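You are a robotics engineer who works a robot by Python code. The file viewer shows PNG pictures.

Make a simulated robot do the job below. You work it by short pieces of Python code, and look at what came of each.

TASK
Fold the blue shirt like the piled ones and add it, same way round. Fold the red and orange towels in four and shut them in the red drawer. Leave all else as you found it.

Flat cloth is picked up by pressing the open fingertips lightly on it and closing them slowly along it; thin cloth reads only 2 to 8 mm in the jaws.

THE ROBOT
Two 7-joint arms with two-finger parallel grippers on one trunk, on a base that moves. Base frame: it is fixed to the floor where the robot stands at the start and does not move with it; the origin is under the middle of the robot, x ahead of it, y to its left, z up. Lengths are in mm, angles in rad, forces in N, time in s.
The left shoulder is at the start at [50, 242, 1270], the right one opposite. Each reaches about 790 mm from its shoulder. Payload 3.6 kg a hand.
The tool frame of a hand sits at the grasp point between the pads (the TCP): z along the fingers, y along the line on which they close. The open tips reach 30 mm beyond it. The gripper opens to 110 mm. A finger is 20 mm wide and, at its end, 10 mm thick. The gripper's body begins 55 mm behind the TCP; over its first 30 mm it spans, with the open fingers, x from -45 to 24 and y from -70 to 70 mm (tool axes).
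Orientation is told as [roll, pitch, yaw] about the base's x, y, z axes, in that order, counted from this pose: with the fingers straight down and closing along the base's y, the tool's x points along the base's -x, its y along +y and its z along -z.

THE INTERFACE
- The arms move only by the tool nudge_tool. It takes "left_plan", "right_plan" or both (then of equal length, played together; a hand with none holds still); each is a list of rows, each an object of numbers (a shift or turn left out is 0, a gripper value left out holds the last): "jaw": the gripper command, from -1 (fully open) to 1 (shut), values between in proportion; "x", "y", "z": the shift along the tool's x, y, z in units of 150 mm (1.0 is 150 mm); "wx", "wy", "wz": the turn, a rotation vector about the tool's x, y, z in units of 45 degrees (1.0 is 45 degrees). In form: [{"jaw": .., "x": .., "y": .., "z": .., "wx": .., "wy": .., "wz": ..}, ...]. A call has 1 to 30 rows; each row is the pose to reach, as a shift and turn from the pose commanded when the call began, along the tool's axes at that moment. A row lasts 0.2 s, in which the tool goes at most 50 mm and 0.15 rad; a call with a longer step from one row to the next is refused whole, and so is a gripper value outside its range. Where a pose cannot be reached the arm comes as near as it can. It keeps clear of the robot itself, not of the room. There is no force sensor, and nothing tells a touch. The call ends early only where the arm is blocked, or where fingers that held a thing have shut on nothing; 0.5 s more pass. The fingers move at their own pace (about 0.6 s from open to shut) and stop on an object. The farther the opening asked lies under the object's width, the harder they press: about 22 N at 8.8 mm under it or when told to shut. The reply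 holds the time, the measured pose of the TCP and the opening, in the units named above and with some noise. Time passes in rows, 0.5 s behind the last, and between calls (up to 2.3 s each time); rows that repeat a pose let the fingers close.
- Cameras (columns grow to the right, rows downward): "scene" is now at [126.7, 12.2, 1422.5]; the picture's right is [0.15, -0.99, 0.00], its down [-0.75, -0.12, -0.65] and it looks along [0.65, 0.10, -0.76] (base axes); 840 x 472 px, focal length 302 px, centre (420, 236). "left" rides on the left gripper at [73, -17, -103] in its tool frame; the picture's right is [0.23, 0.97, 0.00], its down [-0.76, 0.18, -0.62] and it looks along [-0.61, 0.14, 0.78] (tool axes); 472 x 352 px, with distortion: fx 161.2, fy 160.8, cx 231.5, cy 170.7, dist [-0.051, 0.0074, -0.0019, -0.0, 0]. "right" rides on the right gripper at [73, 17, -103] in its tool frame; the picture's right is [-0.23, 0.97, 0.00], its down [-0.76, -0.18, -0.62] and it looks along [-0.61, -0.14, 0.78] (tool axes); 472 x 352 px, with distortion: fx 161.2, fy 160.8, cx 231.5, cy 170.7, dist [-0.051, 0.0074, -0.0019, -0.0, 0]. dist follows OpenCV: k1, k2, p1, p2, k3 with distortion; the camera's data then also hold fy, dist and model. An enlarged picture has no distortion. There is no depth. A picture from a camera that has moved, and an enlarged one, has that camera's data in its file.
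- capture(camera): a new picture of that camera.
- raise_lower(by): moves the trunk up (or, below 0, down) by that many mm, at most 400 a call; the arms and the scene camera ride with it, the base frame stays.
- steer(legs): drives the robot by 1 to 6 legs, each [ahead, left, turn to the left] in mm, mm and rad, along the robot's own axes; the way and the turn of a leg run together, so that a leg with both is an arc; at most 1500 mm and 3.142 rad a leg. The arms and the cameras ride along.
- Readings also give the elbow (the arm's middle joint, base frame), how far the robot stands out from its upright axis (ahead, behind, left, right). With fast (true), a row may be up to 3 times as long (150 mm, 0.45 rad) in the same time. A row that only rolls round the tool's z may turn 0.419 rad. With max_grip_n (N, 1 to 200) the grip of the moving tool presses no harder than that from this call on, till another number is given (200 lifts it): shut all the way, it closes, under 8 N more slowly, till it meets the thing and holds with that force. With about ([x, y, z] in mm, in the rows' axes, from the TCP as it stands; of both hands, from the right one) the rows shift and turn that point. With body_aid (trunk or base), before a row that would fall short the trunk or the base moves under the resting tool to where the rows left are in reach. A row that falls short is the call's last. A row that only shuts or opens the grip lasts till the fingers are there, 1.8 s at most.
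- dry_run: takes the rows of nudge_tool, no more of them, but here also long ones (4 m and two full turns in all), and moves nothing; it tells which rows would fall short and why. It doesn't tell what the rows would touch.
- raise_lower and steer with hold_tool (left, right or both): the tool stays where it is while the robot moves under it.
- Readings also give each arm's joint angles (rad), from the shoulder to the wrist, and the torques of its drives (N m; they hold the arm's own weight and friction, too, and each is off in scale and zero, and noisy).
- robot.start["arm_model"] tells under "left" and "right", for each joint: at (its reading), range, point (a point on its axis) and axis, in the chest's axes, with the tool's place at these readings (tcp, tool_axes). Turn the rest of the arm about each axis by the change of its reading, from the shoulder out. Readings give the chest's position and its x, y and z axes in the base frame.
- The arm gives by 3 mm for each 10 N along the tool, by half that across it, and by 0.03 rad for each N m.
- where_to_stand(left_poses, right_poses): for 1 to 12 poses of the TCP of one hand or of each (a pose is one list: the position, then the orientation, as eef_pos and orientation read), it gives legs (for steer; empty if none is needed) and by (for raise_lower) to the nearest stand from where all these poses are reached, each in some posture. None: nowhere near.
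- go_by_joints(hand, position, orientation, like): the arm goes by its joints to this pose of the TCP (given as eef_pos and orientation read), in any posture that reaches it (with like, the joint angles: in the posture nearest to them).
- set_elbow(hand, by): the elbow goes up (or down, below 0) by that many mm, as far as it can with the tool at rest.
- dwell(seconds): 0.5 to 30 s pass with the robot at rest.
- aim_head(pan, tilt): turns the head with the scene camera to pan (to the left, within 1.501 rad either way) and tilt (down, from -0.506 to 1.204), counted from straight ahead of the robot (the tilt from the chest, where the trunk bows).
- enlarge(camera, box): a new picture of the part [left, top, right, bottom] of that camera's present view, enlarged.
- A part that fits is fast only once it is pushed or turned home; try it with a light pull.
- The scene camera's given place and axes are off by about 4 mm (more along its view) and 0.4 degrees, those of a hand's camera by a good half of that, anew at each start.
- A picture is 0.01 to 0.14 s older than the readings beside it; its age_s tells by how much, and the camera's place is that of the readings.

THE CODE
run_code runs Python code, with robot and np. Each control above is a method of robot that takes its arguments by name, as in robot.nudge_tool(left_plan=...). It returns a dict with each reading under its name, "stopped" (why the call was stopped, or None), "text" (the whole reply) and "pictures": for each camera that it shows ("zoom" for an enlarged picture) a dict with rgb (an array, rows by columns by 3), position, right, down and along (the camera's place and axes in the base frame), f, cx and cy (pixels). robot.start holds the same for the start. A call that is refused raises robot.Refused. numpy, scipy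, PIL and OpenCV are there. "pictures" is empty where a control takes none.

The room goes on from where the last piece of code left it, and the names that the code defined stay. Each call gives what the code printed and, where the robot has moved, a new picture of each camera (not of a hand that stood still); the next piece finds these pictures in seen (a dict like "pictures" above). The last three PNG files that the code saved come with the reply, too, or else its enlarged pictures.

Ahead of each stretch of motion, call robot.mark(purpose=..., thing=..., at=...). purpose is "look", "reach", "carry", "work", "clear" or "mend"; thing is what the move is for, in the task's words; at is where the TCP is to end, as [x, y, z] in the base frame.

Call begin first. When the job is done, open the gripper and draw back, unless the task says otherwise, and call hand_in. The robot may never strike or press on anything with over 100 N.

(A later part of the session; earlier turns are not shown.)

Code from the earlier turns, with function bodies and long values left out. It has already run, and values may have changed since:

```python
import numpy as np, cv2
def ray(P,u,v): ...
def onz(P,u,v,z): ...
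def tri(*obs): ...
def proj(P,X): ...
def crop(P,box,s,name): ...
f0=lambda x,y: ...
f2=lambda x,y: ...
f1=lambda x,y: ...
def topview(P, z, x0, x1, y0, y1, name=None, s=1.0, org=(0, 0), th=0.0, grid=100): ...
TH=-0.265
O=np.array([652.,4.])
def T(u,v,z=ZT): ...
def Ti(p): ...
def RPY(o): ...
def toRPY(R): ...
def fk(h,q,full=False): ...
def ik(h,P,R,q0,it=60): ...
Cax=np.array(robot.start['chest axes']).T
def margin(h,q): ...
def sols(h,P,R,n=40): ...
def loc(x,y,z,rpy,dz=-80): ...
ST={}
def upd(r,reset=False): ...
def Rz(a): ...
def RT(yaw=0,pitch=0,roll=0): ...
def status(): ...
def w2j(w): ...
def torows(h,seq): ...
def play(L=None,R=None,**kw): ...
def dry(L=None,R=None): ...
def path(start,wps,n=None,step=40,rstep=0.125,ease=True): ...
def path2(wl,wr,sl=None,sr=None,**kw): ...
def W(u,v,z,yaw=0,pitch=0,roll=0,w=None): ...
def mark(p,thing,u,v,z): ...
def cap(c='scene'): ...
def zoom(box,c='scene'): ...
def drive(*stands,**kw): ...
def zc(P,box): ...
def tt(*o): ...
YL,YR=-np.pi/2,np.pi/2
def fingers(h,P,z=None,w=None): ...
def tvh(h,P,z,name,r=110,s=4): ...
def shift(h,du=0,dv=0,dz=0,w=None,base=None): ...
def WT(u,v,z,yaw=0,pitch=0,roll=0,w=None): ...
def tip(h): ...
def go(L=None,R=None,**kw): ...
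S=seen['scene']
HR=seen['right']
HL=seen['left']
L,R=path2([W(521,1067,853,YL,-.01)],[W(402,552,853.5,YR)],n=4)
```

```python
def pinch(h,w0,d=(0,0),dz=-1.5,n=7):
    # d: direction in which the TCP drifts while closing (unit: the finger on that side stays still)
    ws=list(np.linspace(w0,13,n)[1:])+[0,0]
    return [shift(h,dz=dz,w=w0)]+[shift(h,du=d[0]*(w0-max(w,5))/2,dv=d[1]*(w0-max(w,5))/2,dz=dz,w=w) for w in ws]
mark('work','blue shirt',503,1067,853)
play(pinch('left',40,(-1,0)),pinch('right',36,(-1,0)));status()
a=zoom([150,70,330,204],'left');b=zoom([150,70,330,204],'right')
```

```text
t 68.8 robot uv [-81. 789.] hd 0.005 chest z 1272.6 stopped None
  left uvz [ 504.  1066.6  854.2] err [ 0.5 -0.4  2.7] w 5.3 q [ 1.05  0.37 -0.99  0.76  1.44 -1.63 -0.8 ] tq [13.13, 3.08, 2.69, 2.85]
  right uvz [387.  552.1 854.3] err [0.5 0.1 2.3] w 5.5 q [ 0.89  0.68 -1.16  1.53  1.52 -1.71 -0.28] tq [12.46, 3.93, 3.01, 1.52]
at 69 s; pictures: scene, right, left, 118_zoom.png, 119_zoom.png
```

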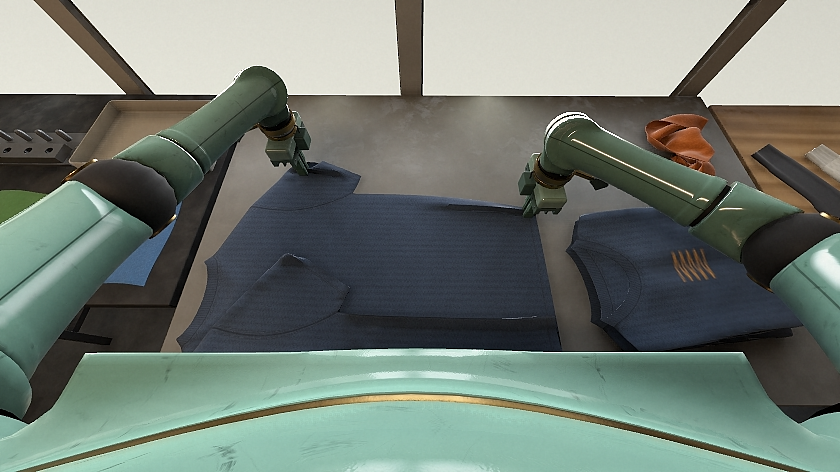

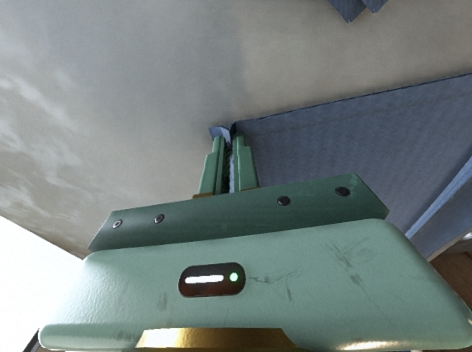

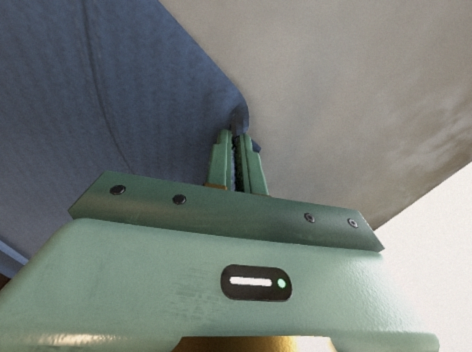

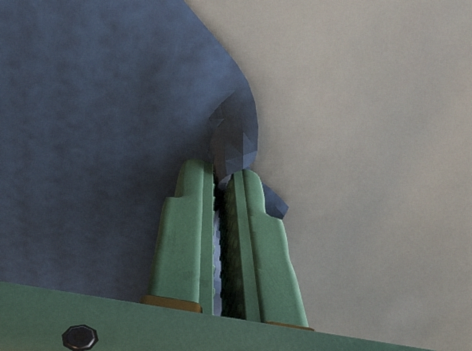

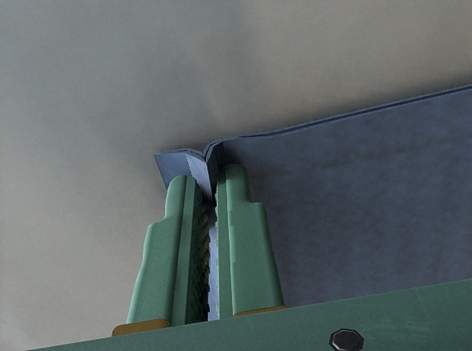

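```python
mark('work','blue shirt',165,1067,874)
L,R=path2([WT(480,1067,880,YL),WT(425,1067,945,YL),WT(335,1067,975,YL),WT(250,1067,952,YL,.04),WT(195,1067,900,YL,.12),WT(165,1067,846,YL,.12)],
          [WT(378,552,845,YR),WT(355,552,870,YR,-.05),WT(322,552,880,YR,-.1),WT(290,552,875,YR,-.15),WT(268,552,860,YR,-.15),WT(258,552,840,YR,-.1)],step=32)
go(L,R)
S=cap();topview(S,832,0,600,480,1280,'t0.png',s=1.2,org=O,th=TH,grid=50)
```

```text
t 72.6 robot uv [-81. 789.] hd 0.005 chest z 1272.5 stopped None
  left uvz [ 168.4 1066.4  875.5] err [-0.2 -0.6 -0.3] w 5.3 q [ 0.56  1.15 -1.18  2.28  1.48 -1.71  0.04] tq [5.16, 8.07, 4.06, 4.18]
  right uvz [255.  551.8 870.4] err [-0.  -0.2  0.5] w 5.5 q [ 0.7   0.97 -1.24  2.14  1.31 -1.68  0.08] tq [10.52, 5.48, 3.37, 3.09]
at 73 s; pictures: scene, right, left, t0.png
```

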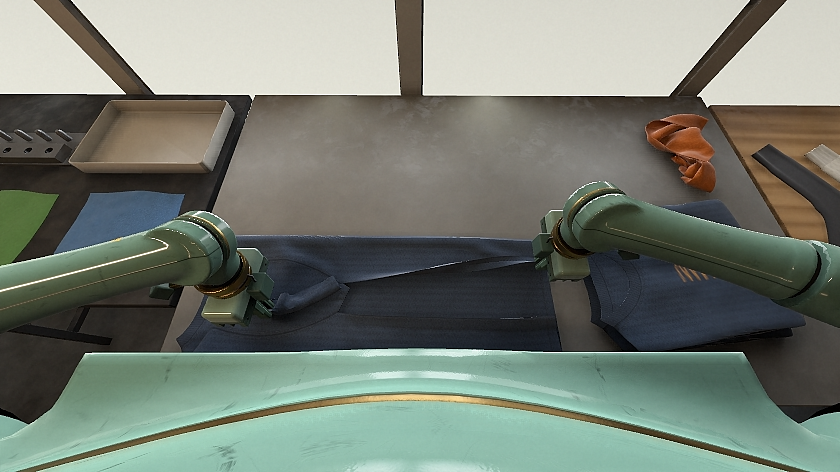

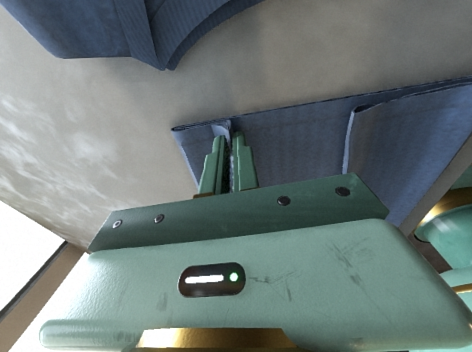

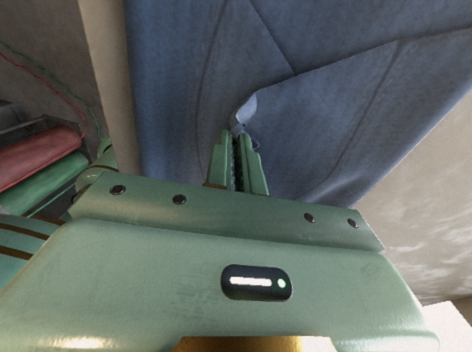

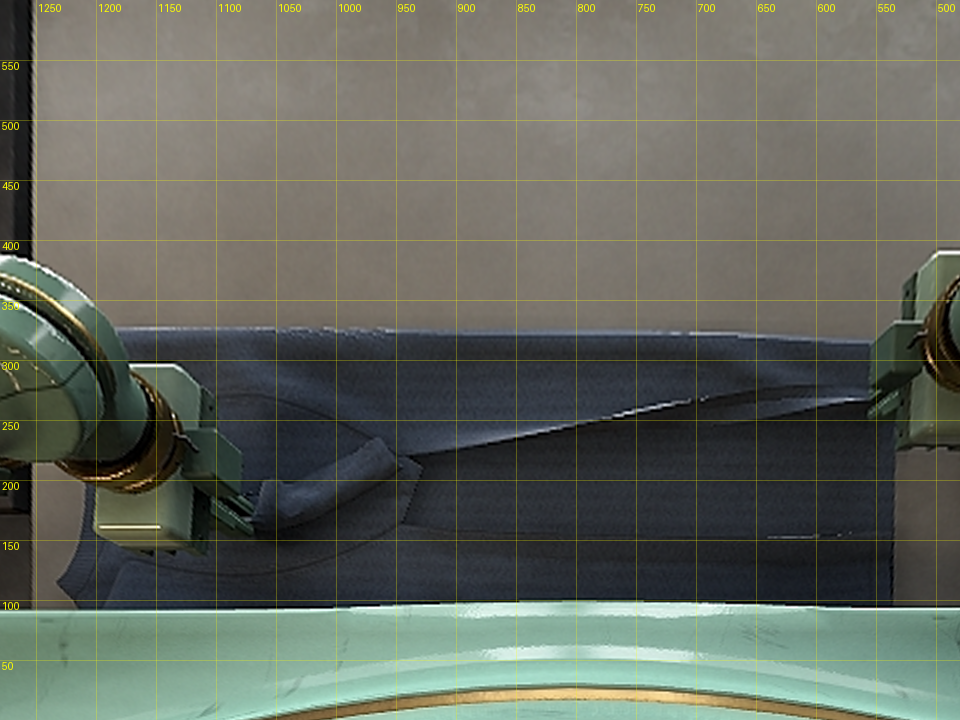

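```python
L=[WT(165,1067,849,YL,.12,w=24),WT(168,1066,858,YL,.12,w=40),WT(185,1060,868,YL,.12,w=44),WT(210,1054,864,YL,.12)]
R=[WT(258,552,843,YR,-.08,w=24),WT(260,553,850,YR,-.04,w=40),WT(268,556,858,YR,0,w=44),WT(280,560,856,YR,0)]
go(L,R)
a=zoom([200,215,600,440])
```

```text
t 73.9 robot uv [-81. 789.] hd 0.005 chest z 1272.5 stopped None
  left uvz [ 214.2 1052.9  893.8] err [ 0.6 -1.1  0. ] w 43.6 q [ 0.69  1.06 -1.15  2.19  1.64 -1.84  0.06] tq [7.23, 6.72, 4.64, 3.4]
  right uvz [279.6 559.5 885.8] err [-0.4 -0.5 -0.2] w 44.4 q [ 0.81  0.9  -1.23  2.04  1.53 -1.79  0.06] tq [11.38, 5.29, 4.0, 2.74]
at 74 s; pictures: scene, right, left, 127_zoom.png
```

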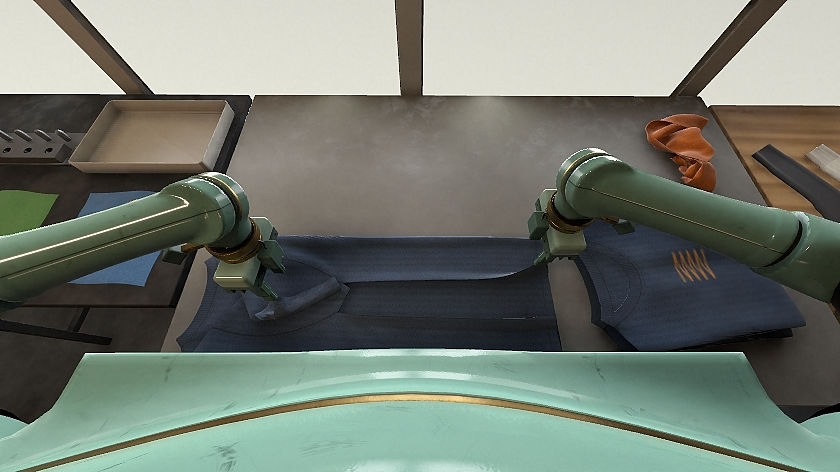

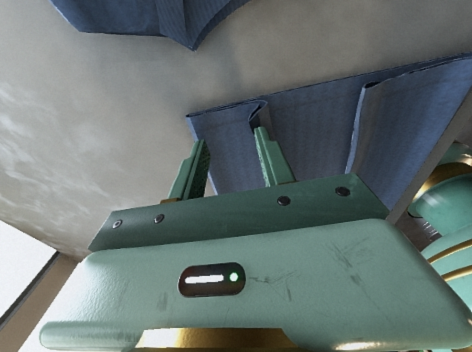

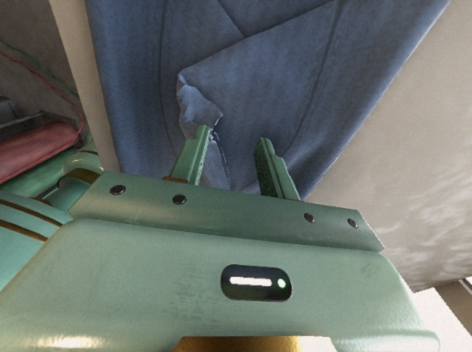

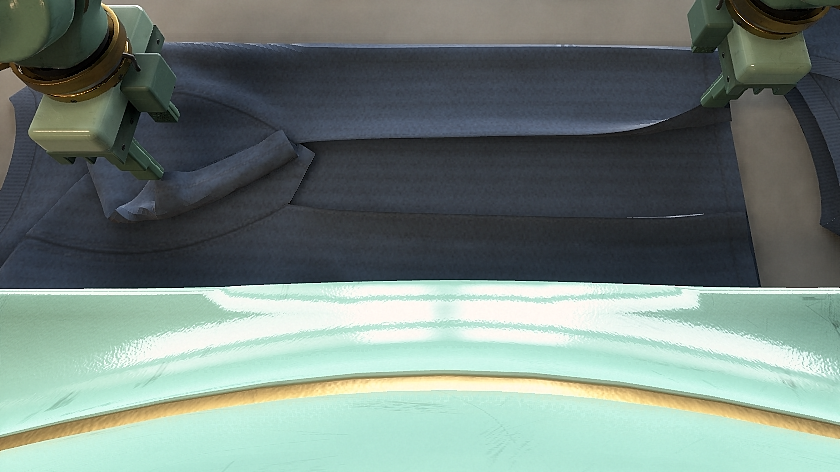

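```python
mark('work','blue shirt',105,1075,870)
L,R=path2([WT(230,1048,860,YL,.04),WT(232,1048,839,YL,0)],[WT(298,560,856,YR),WT(299,560,835,YR)],n=4)
L2,R2=path2([WT(170,1060,838,YL),WT(100,1078,838,YL,.02),WT(96,1085,870,YL,.2),WT(130,1095,905,YL,.3)],[WT(260,560,834,YR),WT(208,560,834,YR),WT(198,560,866,YR),WT(200,575,905,YR)],sl=L[-1][:2],sr=R[-1][:2],step=24)
go(L+L2,R+R2)
a=zoom([160,215,600,440])
```

```text
t 77.2 robot uv [-81. 789.] hd 0.005 chest z 1272.6 stopped None
  left uvz [ 138.7 1094.5  933.9] err [-0.2 -0.5  0.2] w 43.6 q [ 0.64  1.31 -1.12  2.37  1.85 -1.84  0.04] tq [4.54, 8.38, 3.96, 3.38]
  right uvz [199.3 574.4 934.9] err [-0.7 -0.6 -0.1] w 44.4 q [ 0.82  1.   -1.28  2.4   1.6  -1.94  0.38] tq [9.6, 5.41, 3.36, 2.8]
at 77 s; pictures: scene, right, left, 131_zoom.png
```

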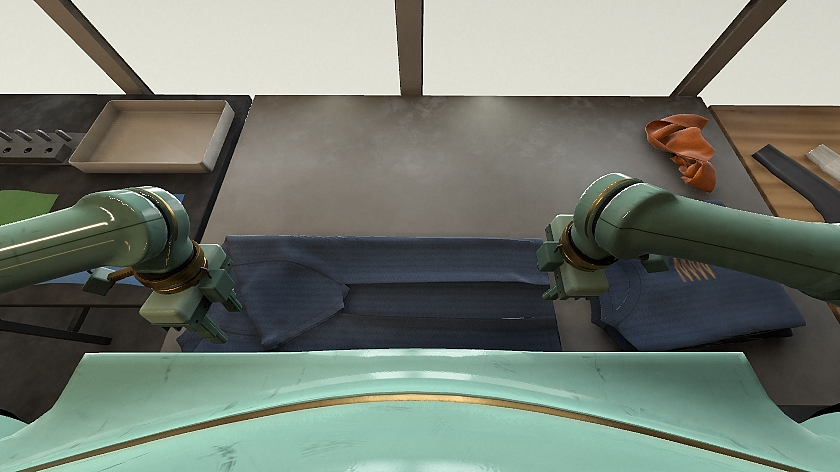

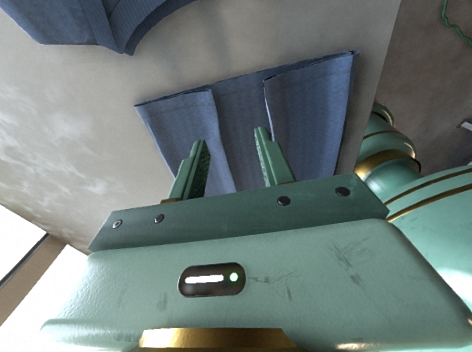

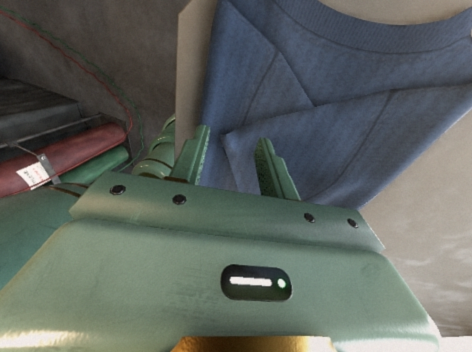

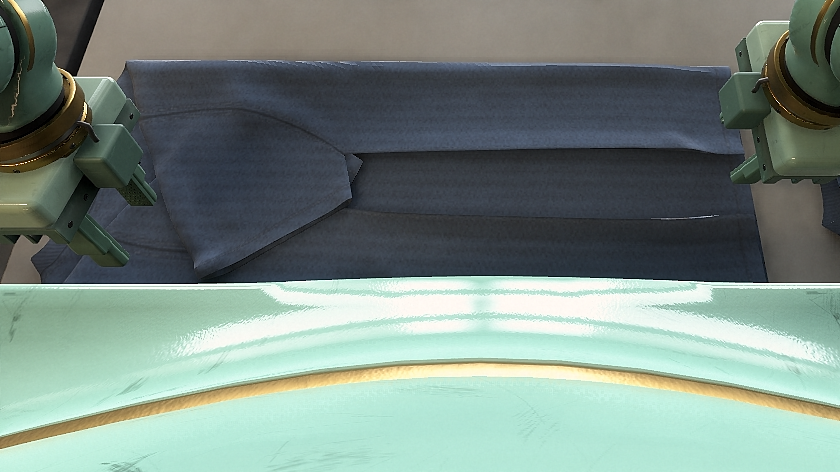

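```python
S=seen['scene'];HR=seen['right'];HL=seen['left']
print('hem corners',Ti(onz(HR,358,52,830)).round(),Ti(onz(HR,135,105,830)).round())
def reach(h,wp,stand,dz=0,q0=None,v=True):
    u,v_,hd=stand;b=T(u,v_,0);Rb=Rz(hd+TH)
    P=Cax.T@(Rb.T@(wp[0]-b)-np.array([29.3,0,1272+dz]));R=Cax.T@Rb.T@wp[1]
    q,e,er=ik(h,P,R,q0 if q0 is not None else [0.9,0.7,-1.15,1.6,1.6,-1.75,0.],120)
    pts=fk(h,q,True)[2]
    return q.round(2),round(e),round(np.linalg.norm(pts[5]-pts[1]))
PI=np.pi
for st,v,z in(((-170,570,.26),564,826),((-170,570,.26),700,1050),((-170,930,.26),1060,1050),((-170,930,.26),1175,835),((-170,930,.26),1230,835),((-170,930,.26),1130,1230)):
    print(st,v,z,'L',reach('left',WT(275,v,z,-PI),st,q0=[0.9,0.7,-1.15,1.6,1.6,-1.75,-1.8]),'R',reach('right',WT(100,v,z,0),st,q0=[0.9,0.7,-1.15,1.6,1.6,-1.75,1.2]))
def wts(L,R):
    kw={}
    if L: kw['left_poses']=[list(map(float,p[0]))+list(map(float,toRPY(p[1]))) for p in L]
    if R: kw['right_poses']=[list(map(float,p[0]))+list(map(float,toRPY(p[1]))) for p in R]
    r=robot.where_to_stand(**kw)
    if r['legs'] is None: return None
    x,y,a=ST['robot x, y, heading']
    for l in r['legs']:
        x+=np.cos(a)*l[0]-np.sin(a)*l[1];y+=np.sin(a)*l[0]+np.cos(a)*l[1];a+=l[2]
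    return Ti([x,y,0]).round()[:2],round(a-TH,2),r['by']
print(wts([WT(275,1230,835,-PI)],[WT(100,1230,835,0)]))
print(wts([WT(275,564,826,-PI)],[WT(100,564,826,0)]))
print(wts([WT(185,120,1200,0),WT(140,400,870,0)],[WT(360,150,1200,PI),WT(320,425,870,PI)]))
print(wts(None,[WT(550,130,850,0)]))
```

```text
hem corners [ 52. 536. 830.] [316. 532. 830.]
(-170, 570, 0.26) 564 826 L (array([ 1.01, -0.29, -1.36,  0.85,  1.38, -1.74, -1.75]), 0, 571) R (array([ 0.74,  0.49, -1.47,  2.1 ,  1.39, -2.04,  2.47]), 0, 350)
(-170, 570, 0.26) 700 1050 L (array([ 1.41,  0.18, -1.26,  1.52,  2.16, -2.3 , -1.29]), 0, 475) R (array([ 2.03, -0.02, -1.87,  1.95,  2.22, -1.38,  2.5 ]), 0, 386)
(-170, 930, 0.26) 1060 1050 L (array([ 1.41,  0.18, -1.26,  1.52,  2.16, -2.3 , -1.29]), 0, 475) R (array([ 2.03, -0.02, -1.87,  1.95,  2.22, -1.38,  2.5 ]), 0, 386)
(-170, 930, 0.26) 1175 835 L (array([ 0.99,  0.36, -1.22,  1.33,  1.52, -1.81, -1.96]), 0, 508) R (array([ 0.9 , -0.33, -1.46,  1.13,  1.39, -1.9 ,  2.29]), 0, 538)
(-170, 930, 0.26) 1230 835 L (array([ 0.98,  0.46, -1.18,  1.31,  1.54, -1.78, -2.08]), 0, 511) R (array([ 0.85,  0.26, -1.36,  1.56,  1.54, -2.23,  2.76]), 308, 468)
(-170, 930, 0.26) 1130 1230 L (array([ 2.04,  0.34, -1.56,  1.4 ,  2.69, -2.2 , -1.52]), 0, 496) R (array([ 2.31, -0.16, -1.63,  1.47,  2.8 , -1.8 ,  2.4 ]), 0, 485)
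(array([-157., 1088.]), 0.01, 0.0)
(array([-81., 789.]), -0.52, -100.0)
(array([-153.,  263.]), 0.01, -100.0)
(array([-153.,  263.]), 1.05, -100.0)
at 77 s; pictures: scene
```

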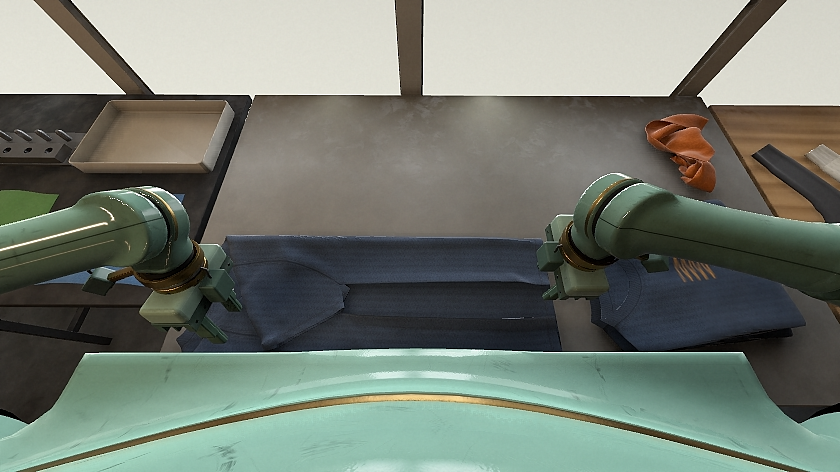

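```python
mark('reach','blue shirt',180,563,858)
r=drive((-170,615,0))
L,R=path2([WT(150,850,915,-PI*.62,.1,w=38),WT(255,680,900,-PI*.85,0),WT(268,562,845,-PI,0)],[WT(105,470,910,PI*.3,w=38),WT(96,540,890,PI*.08),WT(95,562,845,0)])
dry(L+[WT(268,562,822,-PI)],R+[WT(95,562,822,0)]*1)
go(L,R)
tvh('left',cap('left'),829,'t0.png',s=3);tvh('right',cap('right'),829,'t1.png',s=3)
```

```text
legs [[-89.49, -173.3, -0.0]]
t 79.4 robot uv [-173.  616.] hd -0.004 chest z 1272.6 stopped None
  left uvz [ 53.  919.4 934.4] err [0. 0. 0.] w 43.6 q [ 0.64  1.3  -1.12  2.37  1.87 -1.85  0.04] tq [4.9, 8.61, 4.12, 3.24]
  right uvz [111.1 399.1 934.7] err [0. 0. 0.] w 44.4 q [ 0.82  1.   -1.28  2.4   1.6  -1.94  0.38] tq [9.12, 4.89, 3.52, 2.96]
dry: every row is in reach
t 82.9 robot uv [-173.  616.] hd -0.004 chest z 1273.0 stopped None
  left uvz [268.7 562.6 874.7] err [ 0.7  0.6 -0.3] w 37.4 q [ 0.93 -0.06 -1.22  1.2   1.41 -1.97 -1.38] tq [12.3, -4.57, 3.87, 4.96]
  right uvz [ 95.4 562.8 874.5] err [ 0.4  0.8 -0.5] w 38.5 q [ 0.86  0.42 -1.55  2.09  1.48 -2.04  2.3 ] tq [11.01, -0.02, 3.45, 3.74]
at 83 s; pictures: scene, right, left, t0.png, t1.png
```

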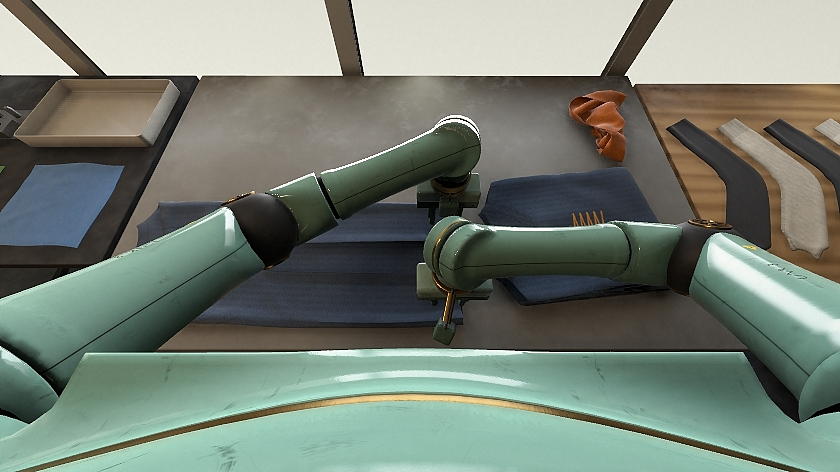

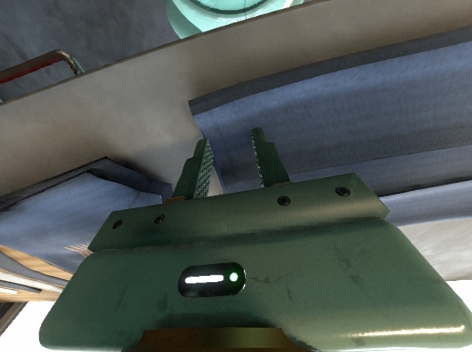

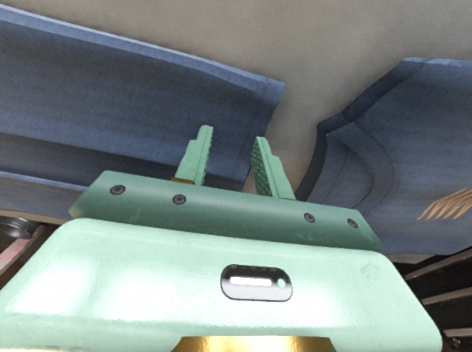

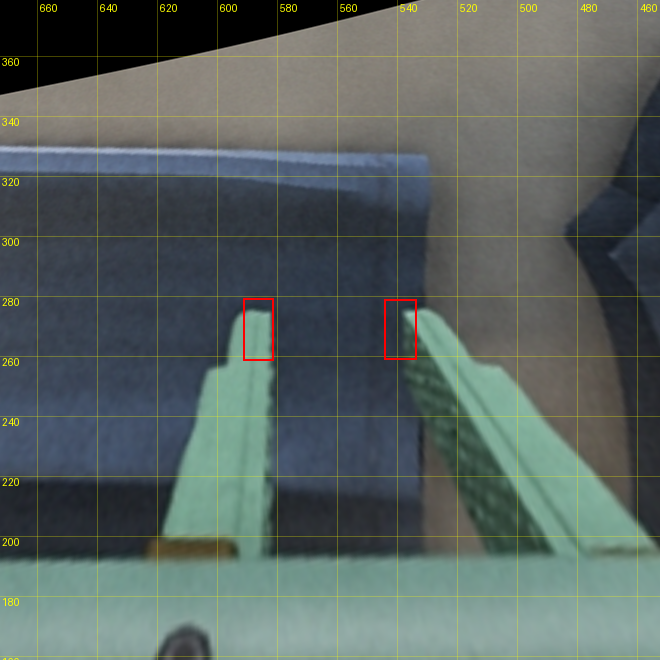

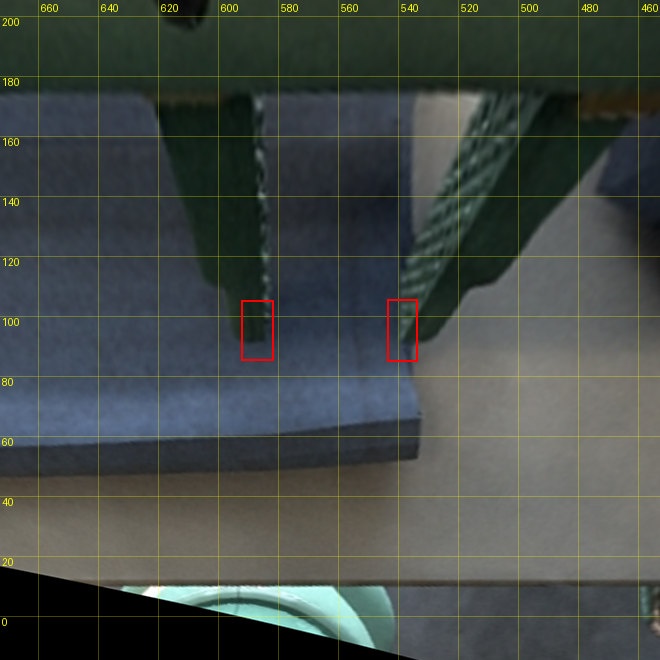

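```python
L,R=path2([WT(273,563,824,-PI)],[WT(96,565,824,0)],n=3)
go(L,R)
```

```text
t 83.8 robot uv [-173.  616.] hd -0.004 chest z 1273.3 stopped None
  left uvz [272.9 562.7 856. ] err [-0.1 -0.3  2. ] w 37.4 q [ 0.92 -0.08 -1.22  1.13  1.35 -1.89 -1.46] tq [10.95, -3.27, 2.91, 3.37]
  right uvz [ 96.  564.9 856.7] err [ 0.  -0.1  2.7] w 38.5 q [ 0.82  0.41 -1.55  2.04  1.41 -1.99  2.24] tq [9.38, -1.08, 2.51, 2.32]
at 84 s; pictures: scene, right, left
```

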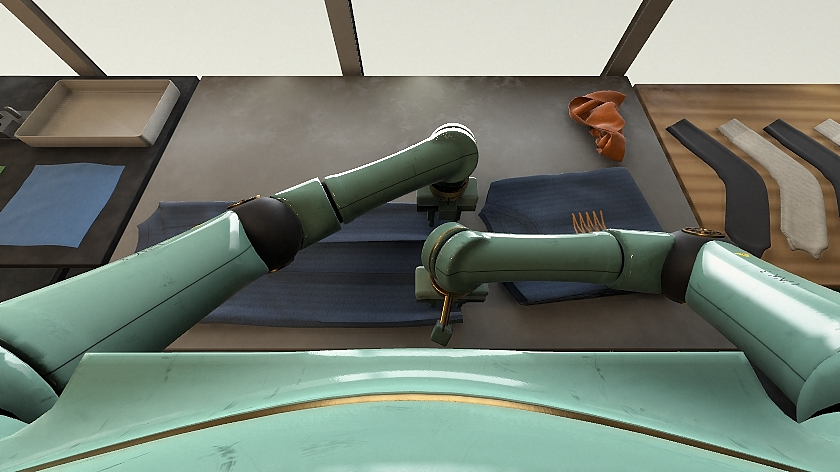

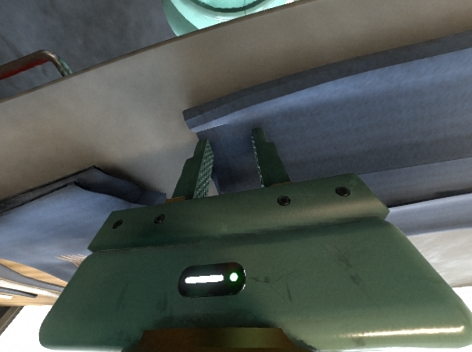

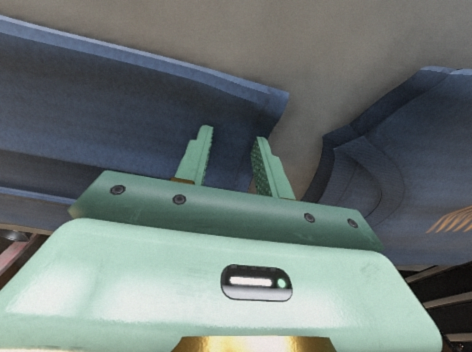

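```python
mark('work','blue shirt',185,580,854)
play(pinch('left',38,(0,1),dz=-0.8),pinch('right',38,(0,1),dz=-0.2));status()
a=zoom([150,70,330,204],'left');b=zoom([150,70,330,204],'right')
```

```text
t 85.9 robot uv [-173.  616.] hd -0.004 chest z 1272.3 stopped None
  left uvz [273.4 578.2 856.8] err [ 0.4 -1.3  3.6] w 8.8 q [ 0.91 -0.02 -1.22  1.19  1.37 -1.91 -1.45] tq [9.67, -1.04, 1.98, 2.55]
  right uvz [ 95.8 581.8 856.3] err [-0.2  0.3  2.5] w 5.1 q [ 0.81  0.35 -1.54  2.    1.41 -2.02  2.27] tq [7.84, -0.52, 2.27, 3.31]
at 86 s; pictures: scene, right, left, 149_zoom.png, 150_zoom.png
```

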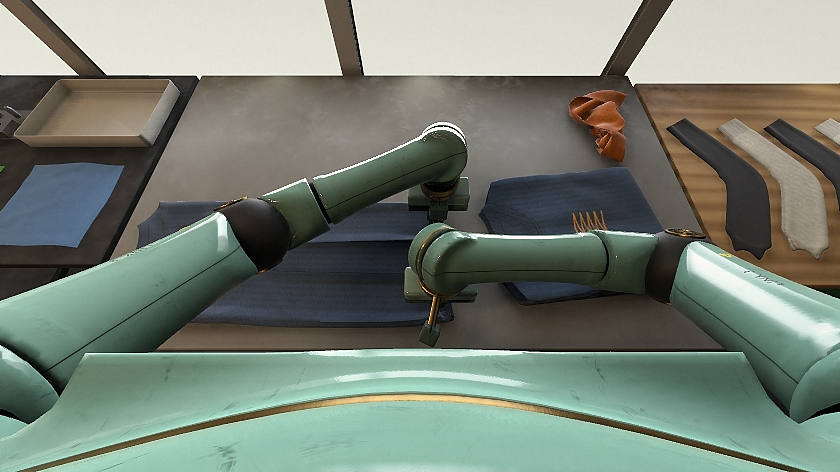

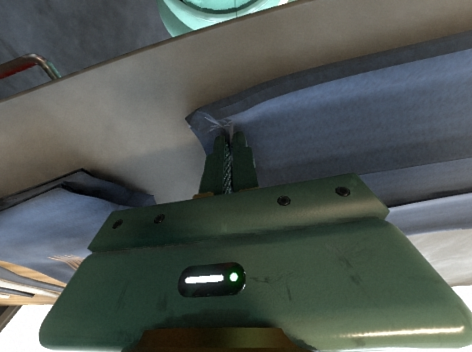

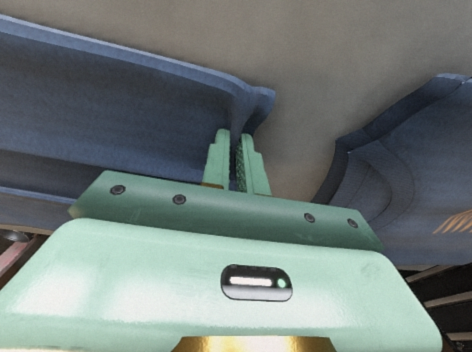

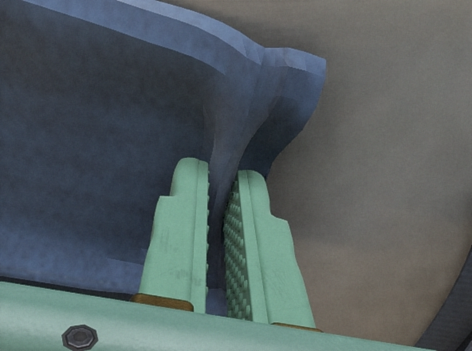

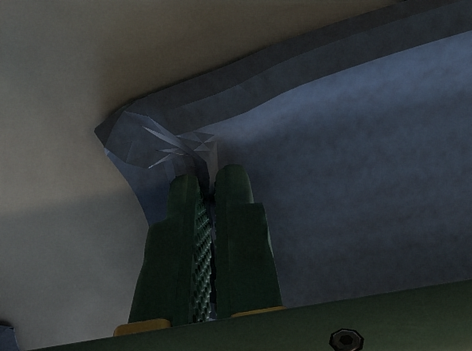

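```python
mark('work','blue shirt',190,640,960)
L,R=path2([WT(273,592,865,-PI),WT(274,640,930,-PI,0,-.1)],[WT(96,594,865,0),WT(97,642,930,0,0,-.1)],step=28)
go(L,R)
a=zoom([100,20,380,230],'left');b=zoom([100,20,380,230],'right')
```

```text
DRY: right hand would fall short: row 6, 7 (row 6: the arm would meet the robot's body; short by 18.0 mm and 0.017 rad; the last pose is in reach with the trunk moved by 50.0 mm; with body_aid the robot looks for a place from which the rows are in reach)
Traceback (most recent call last):
  File "code45", line 4, in <module>
    go(L,R)
    ~~^^^^^
  File "code32", line 9, in go
    print('DRY:',r['text']);raise RuntimeError('not in reach; nothing moved')
                            ^^^^^^^^^^^^^^^^^^^^^^^^^^^^^^^^^^^^^^^^^^^^^^^^^
RuntimeError: not in reach; nothing moved
at 86 s; pictures: scene
```

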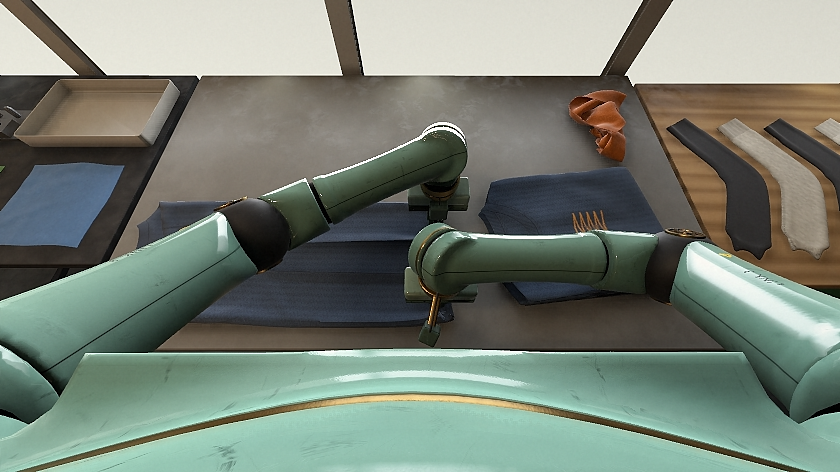

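```python
for p,z in((.1,915),(.15,915),(.2,915),(.15,900)):
    L,R=path2([WT(273,592,865,-PI),WT(274,636,z,-PI,0,-.05)],[WT(96,594,865,0,p/2),WT(97,638,z,0,p,-.05)],step=28)
    print(p,z);r=dry(L,R)
    if 'every row' in r['text']: break
go(L,R)
a=zoom([100,20,380,230],'left');b=zoom([100,20,380,230],'right')
```

```text
0.1 915
dry: every row is in reach
t 88.1 robot uv [-173.  616.] hd -0.004 chest z 1272.5 stopped None
  left uvz [274.8 637.7 945. ] err [0.8 0.2 0. ] w 8.6 q [ 0.99  0.21 -1.13  1.58  1.69 -2.18 -1.22] tq [13.8, -1.96, 4.88, 3.9]
  right uvz [100.7 640.  944.9] err [0.7 0.5 0.1] w 4.8 q [ 1.1   0.13 -1.55  1.94  1.91 -2.17  2.53] tq [14.16, -3.02, 4.1, 2.62]
at 89 s; pictures: scene, right, left, 157_zoom.png, 158_zoom.png
```

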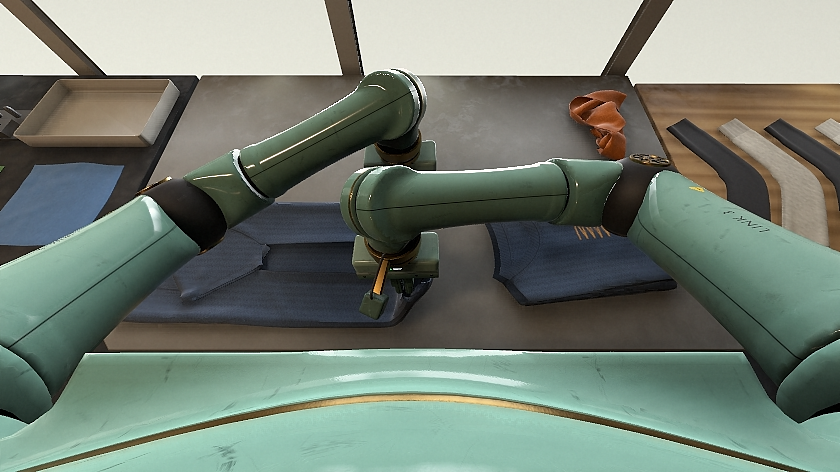

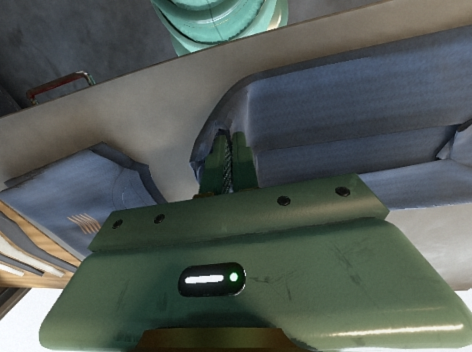

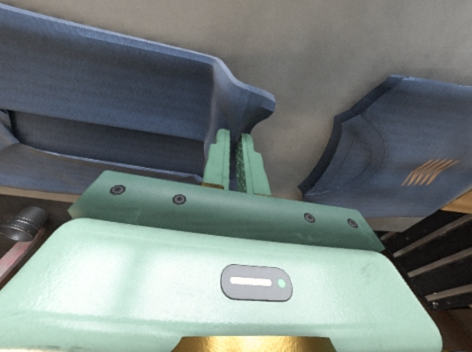

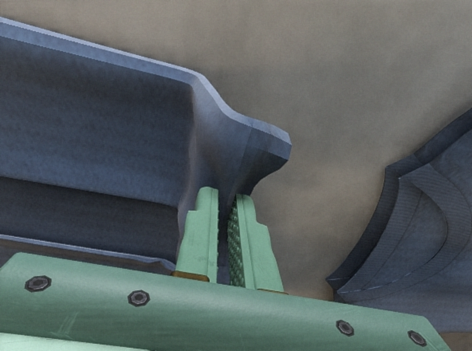

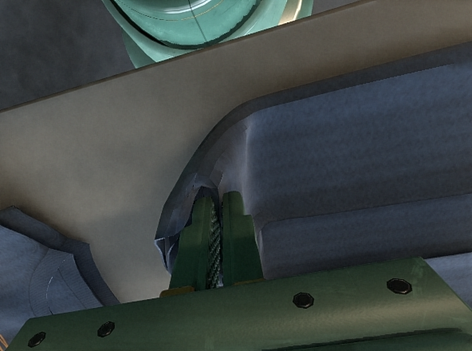

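```python
c=zoom([340,250,480,345]);d=zoom([160,80,300,185],'right')
print(tt((seen['scene'],432,283),(seen['right'],191,160)))
```

```text
(array([106.6, 595.4, 914.8]), [0.5, 0.5])
at 89 s; pictures: 160_zoom.png, 161_zoom.png
```

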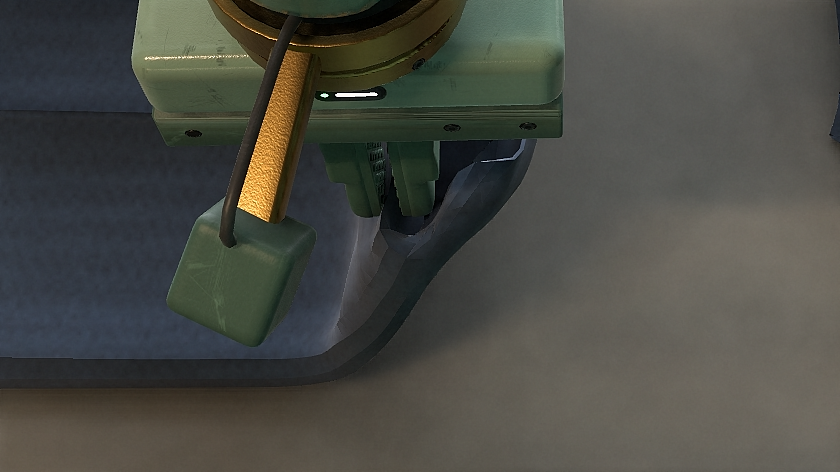

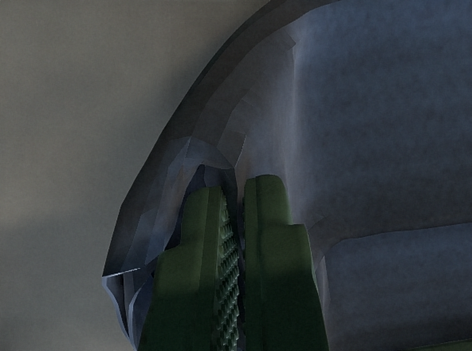

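```python
mark('work','blue shirt',190,1090,945)
r=drive((-170,1062,0))
S=cap();topview(S,835,0,450,700,1300,'t0.png',s=1.5,org=O,th=TH,grid=50)
```

```text
legs [[1.75, 445.71, 0.0]]
t 91.9 robot uv [-161. 1066.] hd -0.006 chest z 1272.2 stopped None
  left uvz [ 278.2 1083.9  945. ] err [0. 0. 0.] w 8.6 q [ 0.98  0.21 -1.13  1.58  1.68 -2.18 -1.23] tq [13.82, -1.68, 4.91, 3.75]
  right uvz [ 103.5 1086.2  944.5] err [0. 0. 0.] w 4.8 q [ 1.1   0.13 -1.55  1.94  1.91 -2.17  2.53] tq [13.35, -1.96, 4.14, 3.14]
at 93 s; pictures: scene, right, left, t0.png
```

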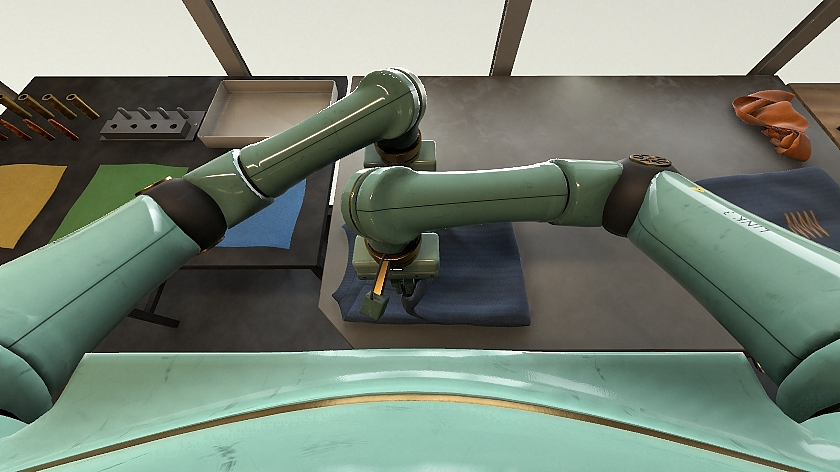

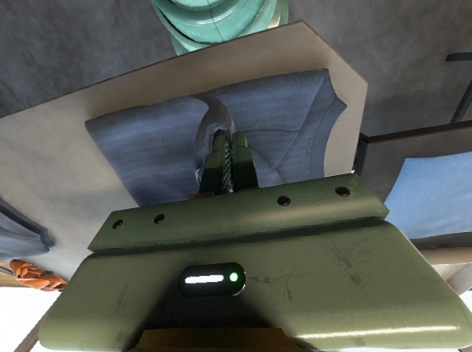

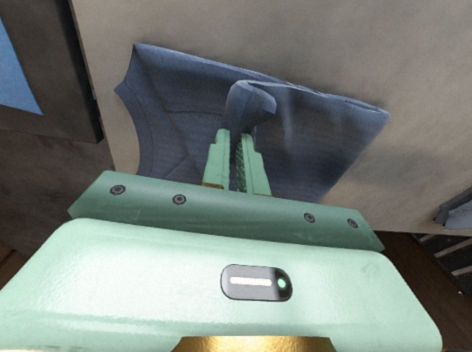

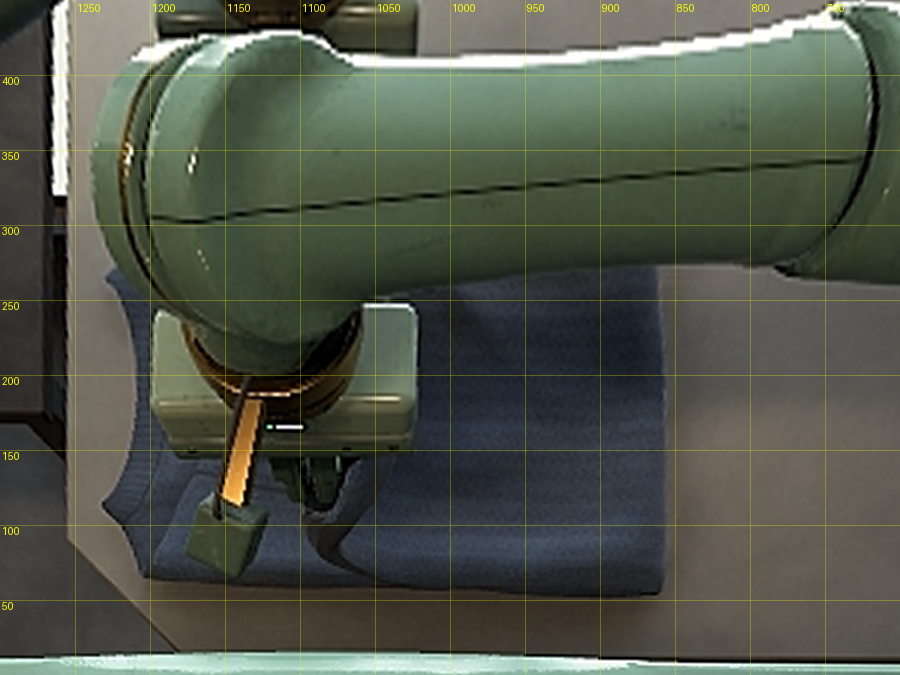

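```python
HR=seen['right'];HL=seen['left']
print('R: tip',Ti(onz(HR,348,105,825)).round(),'corner',Ti(onz(HR,328,69,828)).round(),'fold',Ti(onz(HR,85,122,833)).round())
print('L: tip',Ti(onz(HL,114,89,825)).round(),'corner',Ti(onz(HL,135,43,828)).round(),'fold',Ti(onz(HL,390,113,833)).round())
L,R=path2([WT(280,1128,888,-PI,0,-.2),WT(281,1156,846,-PI,0,-.3)],[WT(101,1128,888,0,.08,-.15),WT(100,1156,846,0,.04,-.25)],step=26)
go(L,R)
S=cap();topview(S,835,0,450,700,1300,'t0.png',s=1.5,org=O,th=TH,grid=50)
```

```text
R: tip [ 112. 1234.  825.] corner [  64. 1204.  828.] fold [ 54. 861. 833.]
L: tip [ 277. 1229.  825.] corner [ 331. 1197.  828.] fold [332. 853. 833.]
t 95.3 robot uv [-161. 1066.] hd -0.006 chest z 1273.0 stopped None
  left uvz [ 280.8 1165.4  874.7] err [-0.2  0.6  0. ] w 8.1 q [ 0.7   0.45 -0.9   1.62  1.49 -1.77 -1.77] tq [11.33, 2.06, 4.5, 5.05]
  right uvz [ 101.  1164.1  875.6] err [-0.1  0.7  0.6] w 4.8 q [ 1.01 -0.24 -1.7   1.41  1.79 -2.19  2.47] tq [11.6, -5.61, 3.75, 3.07]
at 96 s; pictures: scene, right, left, t0.png
```

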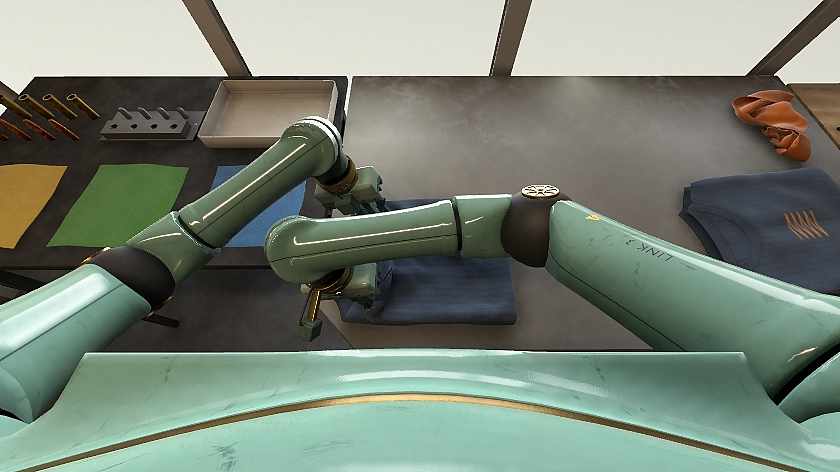

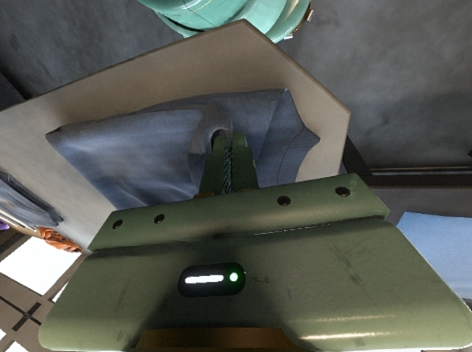

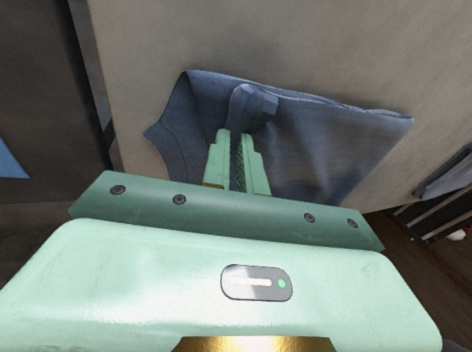

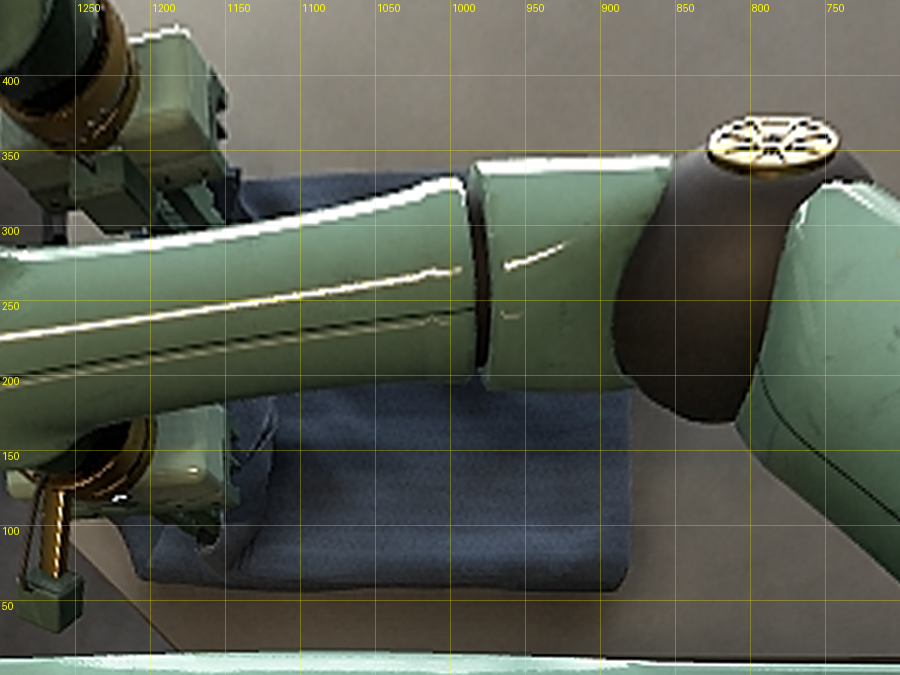

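```python
L=[WT(281,1156,849,-PI,0,-.27,w=24),WT(281,1156,860,-PI,0,-.2,w=42),WT(282,1145,880,-PI,0,-.1,w=44),WT(284,1115,888,-PI,0,0),WT(285,1090,885,-PI,0,0)]
R=[WT(100,1156,849,0,.04,-.22,w=24),WT(100,1156,860,0,.04,-.16,w=42),WT(102,1145,880,0,.06,-.08,w=44),WT(105,1115,888,0,.08,0),WT(108,1090,885,0,.08,0)]
go(L,R)
a=zoom([120,20,380,215],'left');b=zoom([120,20,380,215],'right')
```

```text
t 98.4 robot uv [-161. 1066.] hd -0.006 chest z 1272.7 stopped None
  left uvz [ 284.7 1090.9  914.7] err [-0.3  0.9 -0.3] w 45.1 q [ 0.94  0.19 -1.14  1.49  1.59 -2.14 -1.31] tq [12.93, -0.86, 4.89, 4.83]
  right uvz [ 110.6 1090.3  914.6] err [ 0.2  0.3 -0.3] w 44.9 q [ 1.01  0.15 -1.54  1.9   1.73 -2.09  2.41] tq [12.75, -3.51, 3.86, 3.11]
at 98 s; pictures: scene, right, left, 171_zoom.png, 172_zoom.png
```

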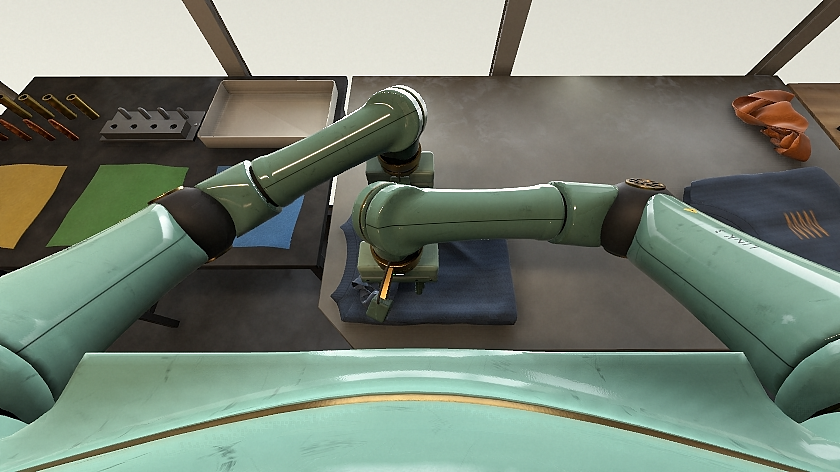

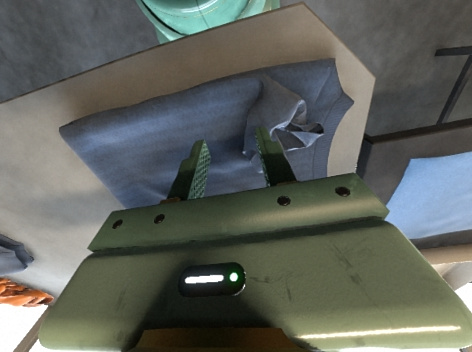

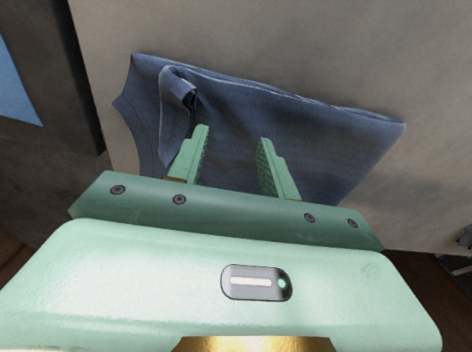

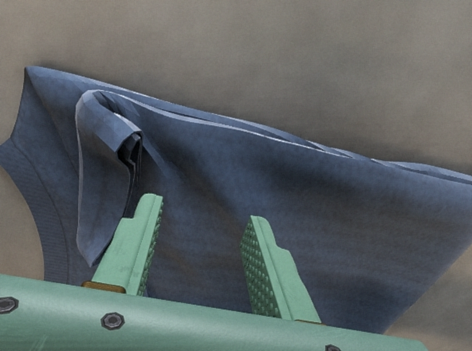

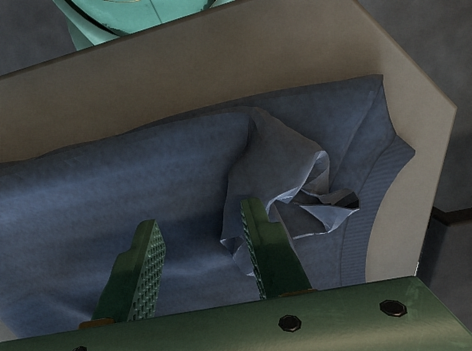

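```python
mark('work','blue shirt',190,1215,868)
L,R=path2([WT(292,1072,862,-PI),WT(294,1074,842,-PI)],[WT(126,1070,862,0,.04),WT(128,1072,842,0,.02)],n=4)
L2,R2=path2([WT(295,1140,840,-PI),WT(296,1205,837,-PI,0,.05),WT(290,1215,868,-PI,0,.05),WT(286,1185,900,-PI)],[WT(110,1140,840,0),WT(88,1205,837,0,0,.05),WT(92,1215,868,0,.05,.05),WT(102,1185,900,0,.1)],sl=L[-1][:2],sr=R[-1][:2],step=24)
go(L+L2,R+R2)
a=zoom([100,20,380,230],'left');b=zoom([100,20,380,230],'right')
```

```text
t 101.8 robot uv [-161. 1066.] hd -0.006 chest z 1271.7 stopped None
  left uvz [ 286.  1185.8  930.1] err [0.  0.8 0.1] w 45.1 q [ 0.94  0.46 -1.09  1.7   1.7  -2.16 -1.36] tq [13.06, 0.73, 5.12, 3.81]
  right uvz [ 104.9 1185.4  930. ] err [-0.1  0.4  0.1] w 44.7 q [ 1.   -0.16 -1.49  1.6   1.77 -2.15  2.43] tq [13.2, -6.27, 3.65, 2.86]
at 102 s; pictures: scene, right, left, 176_zoom.png, 177_zoom.png
```

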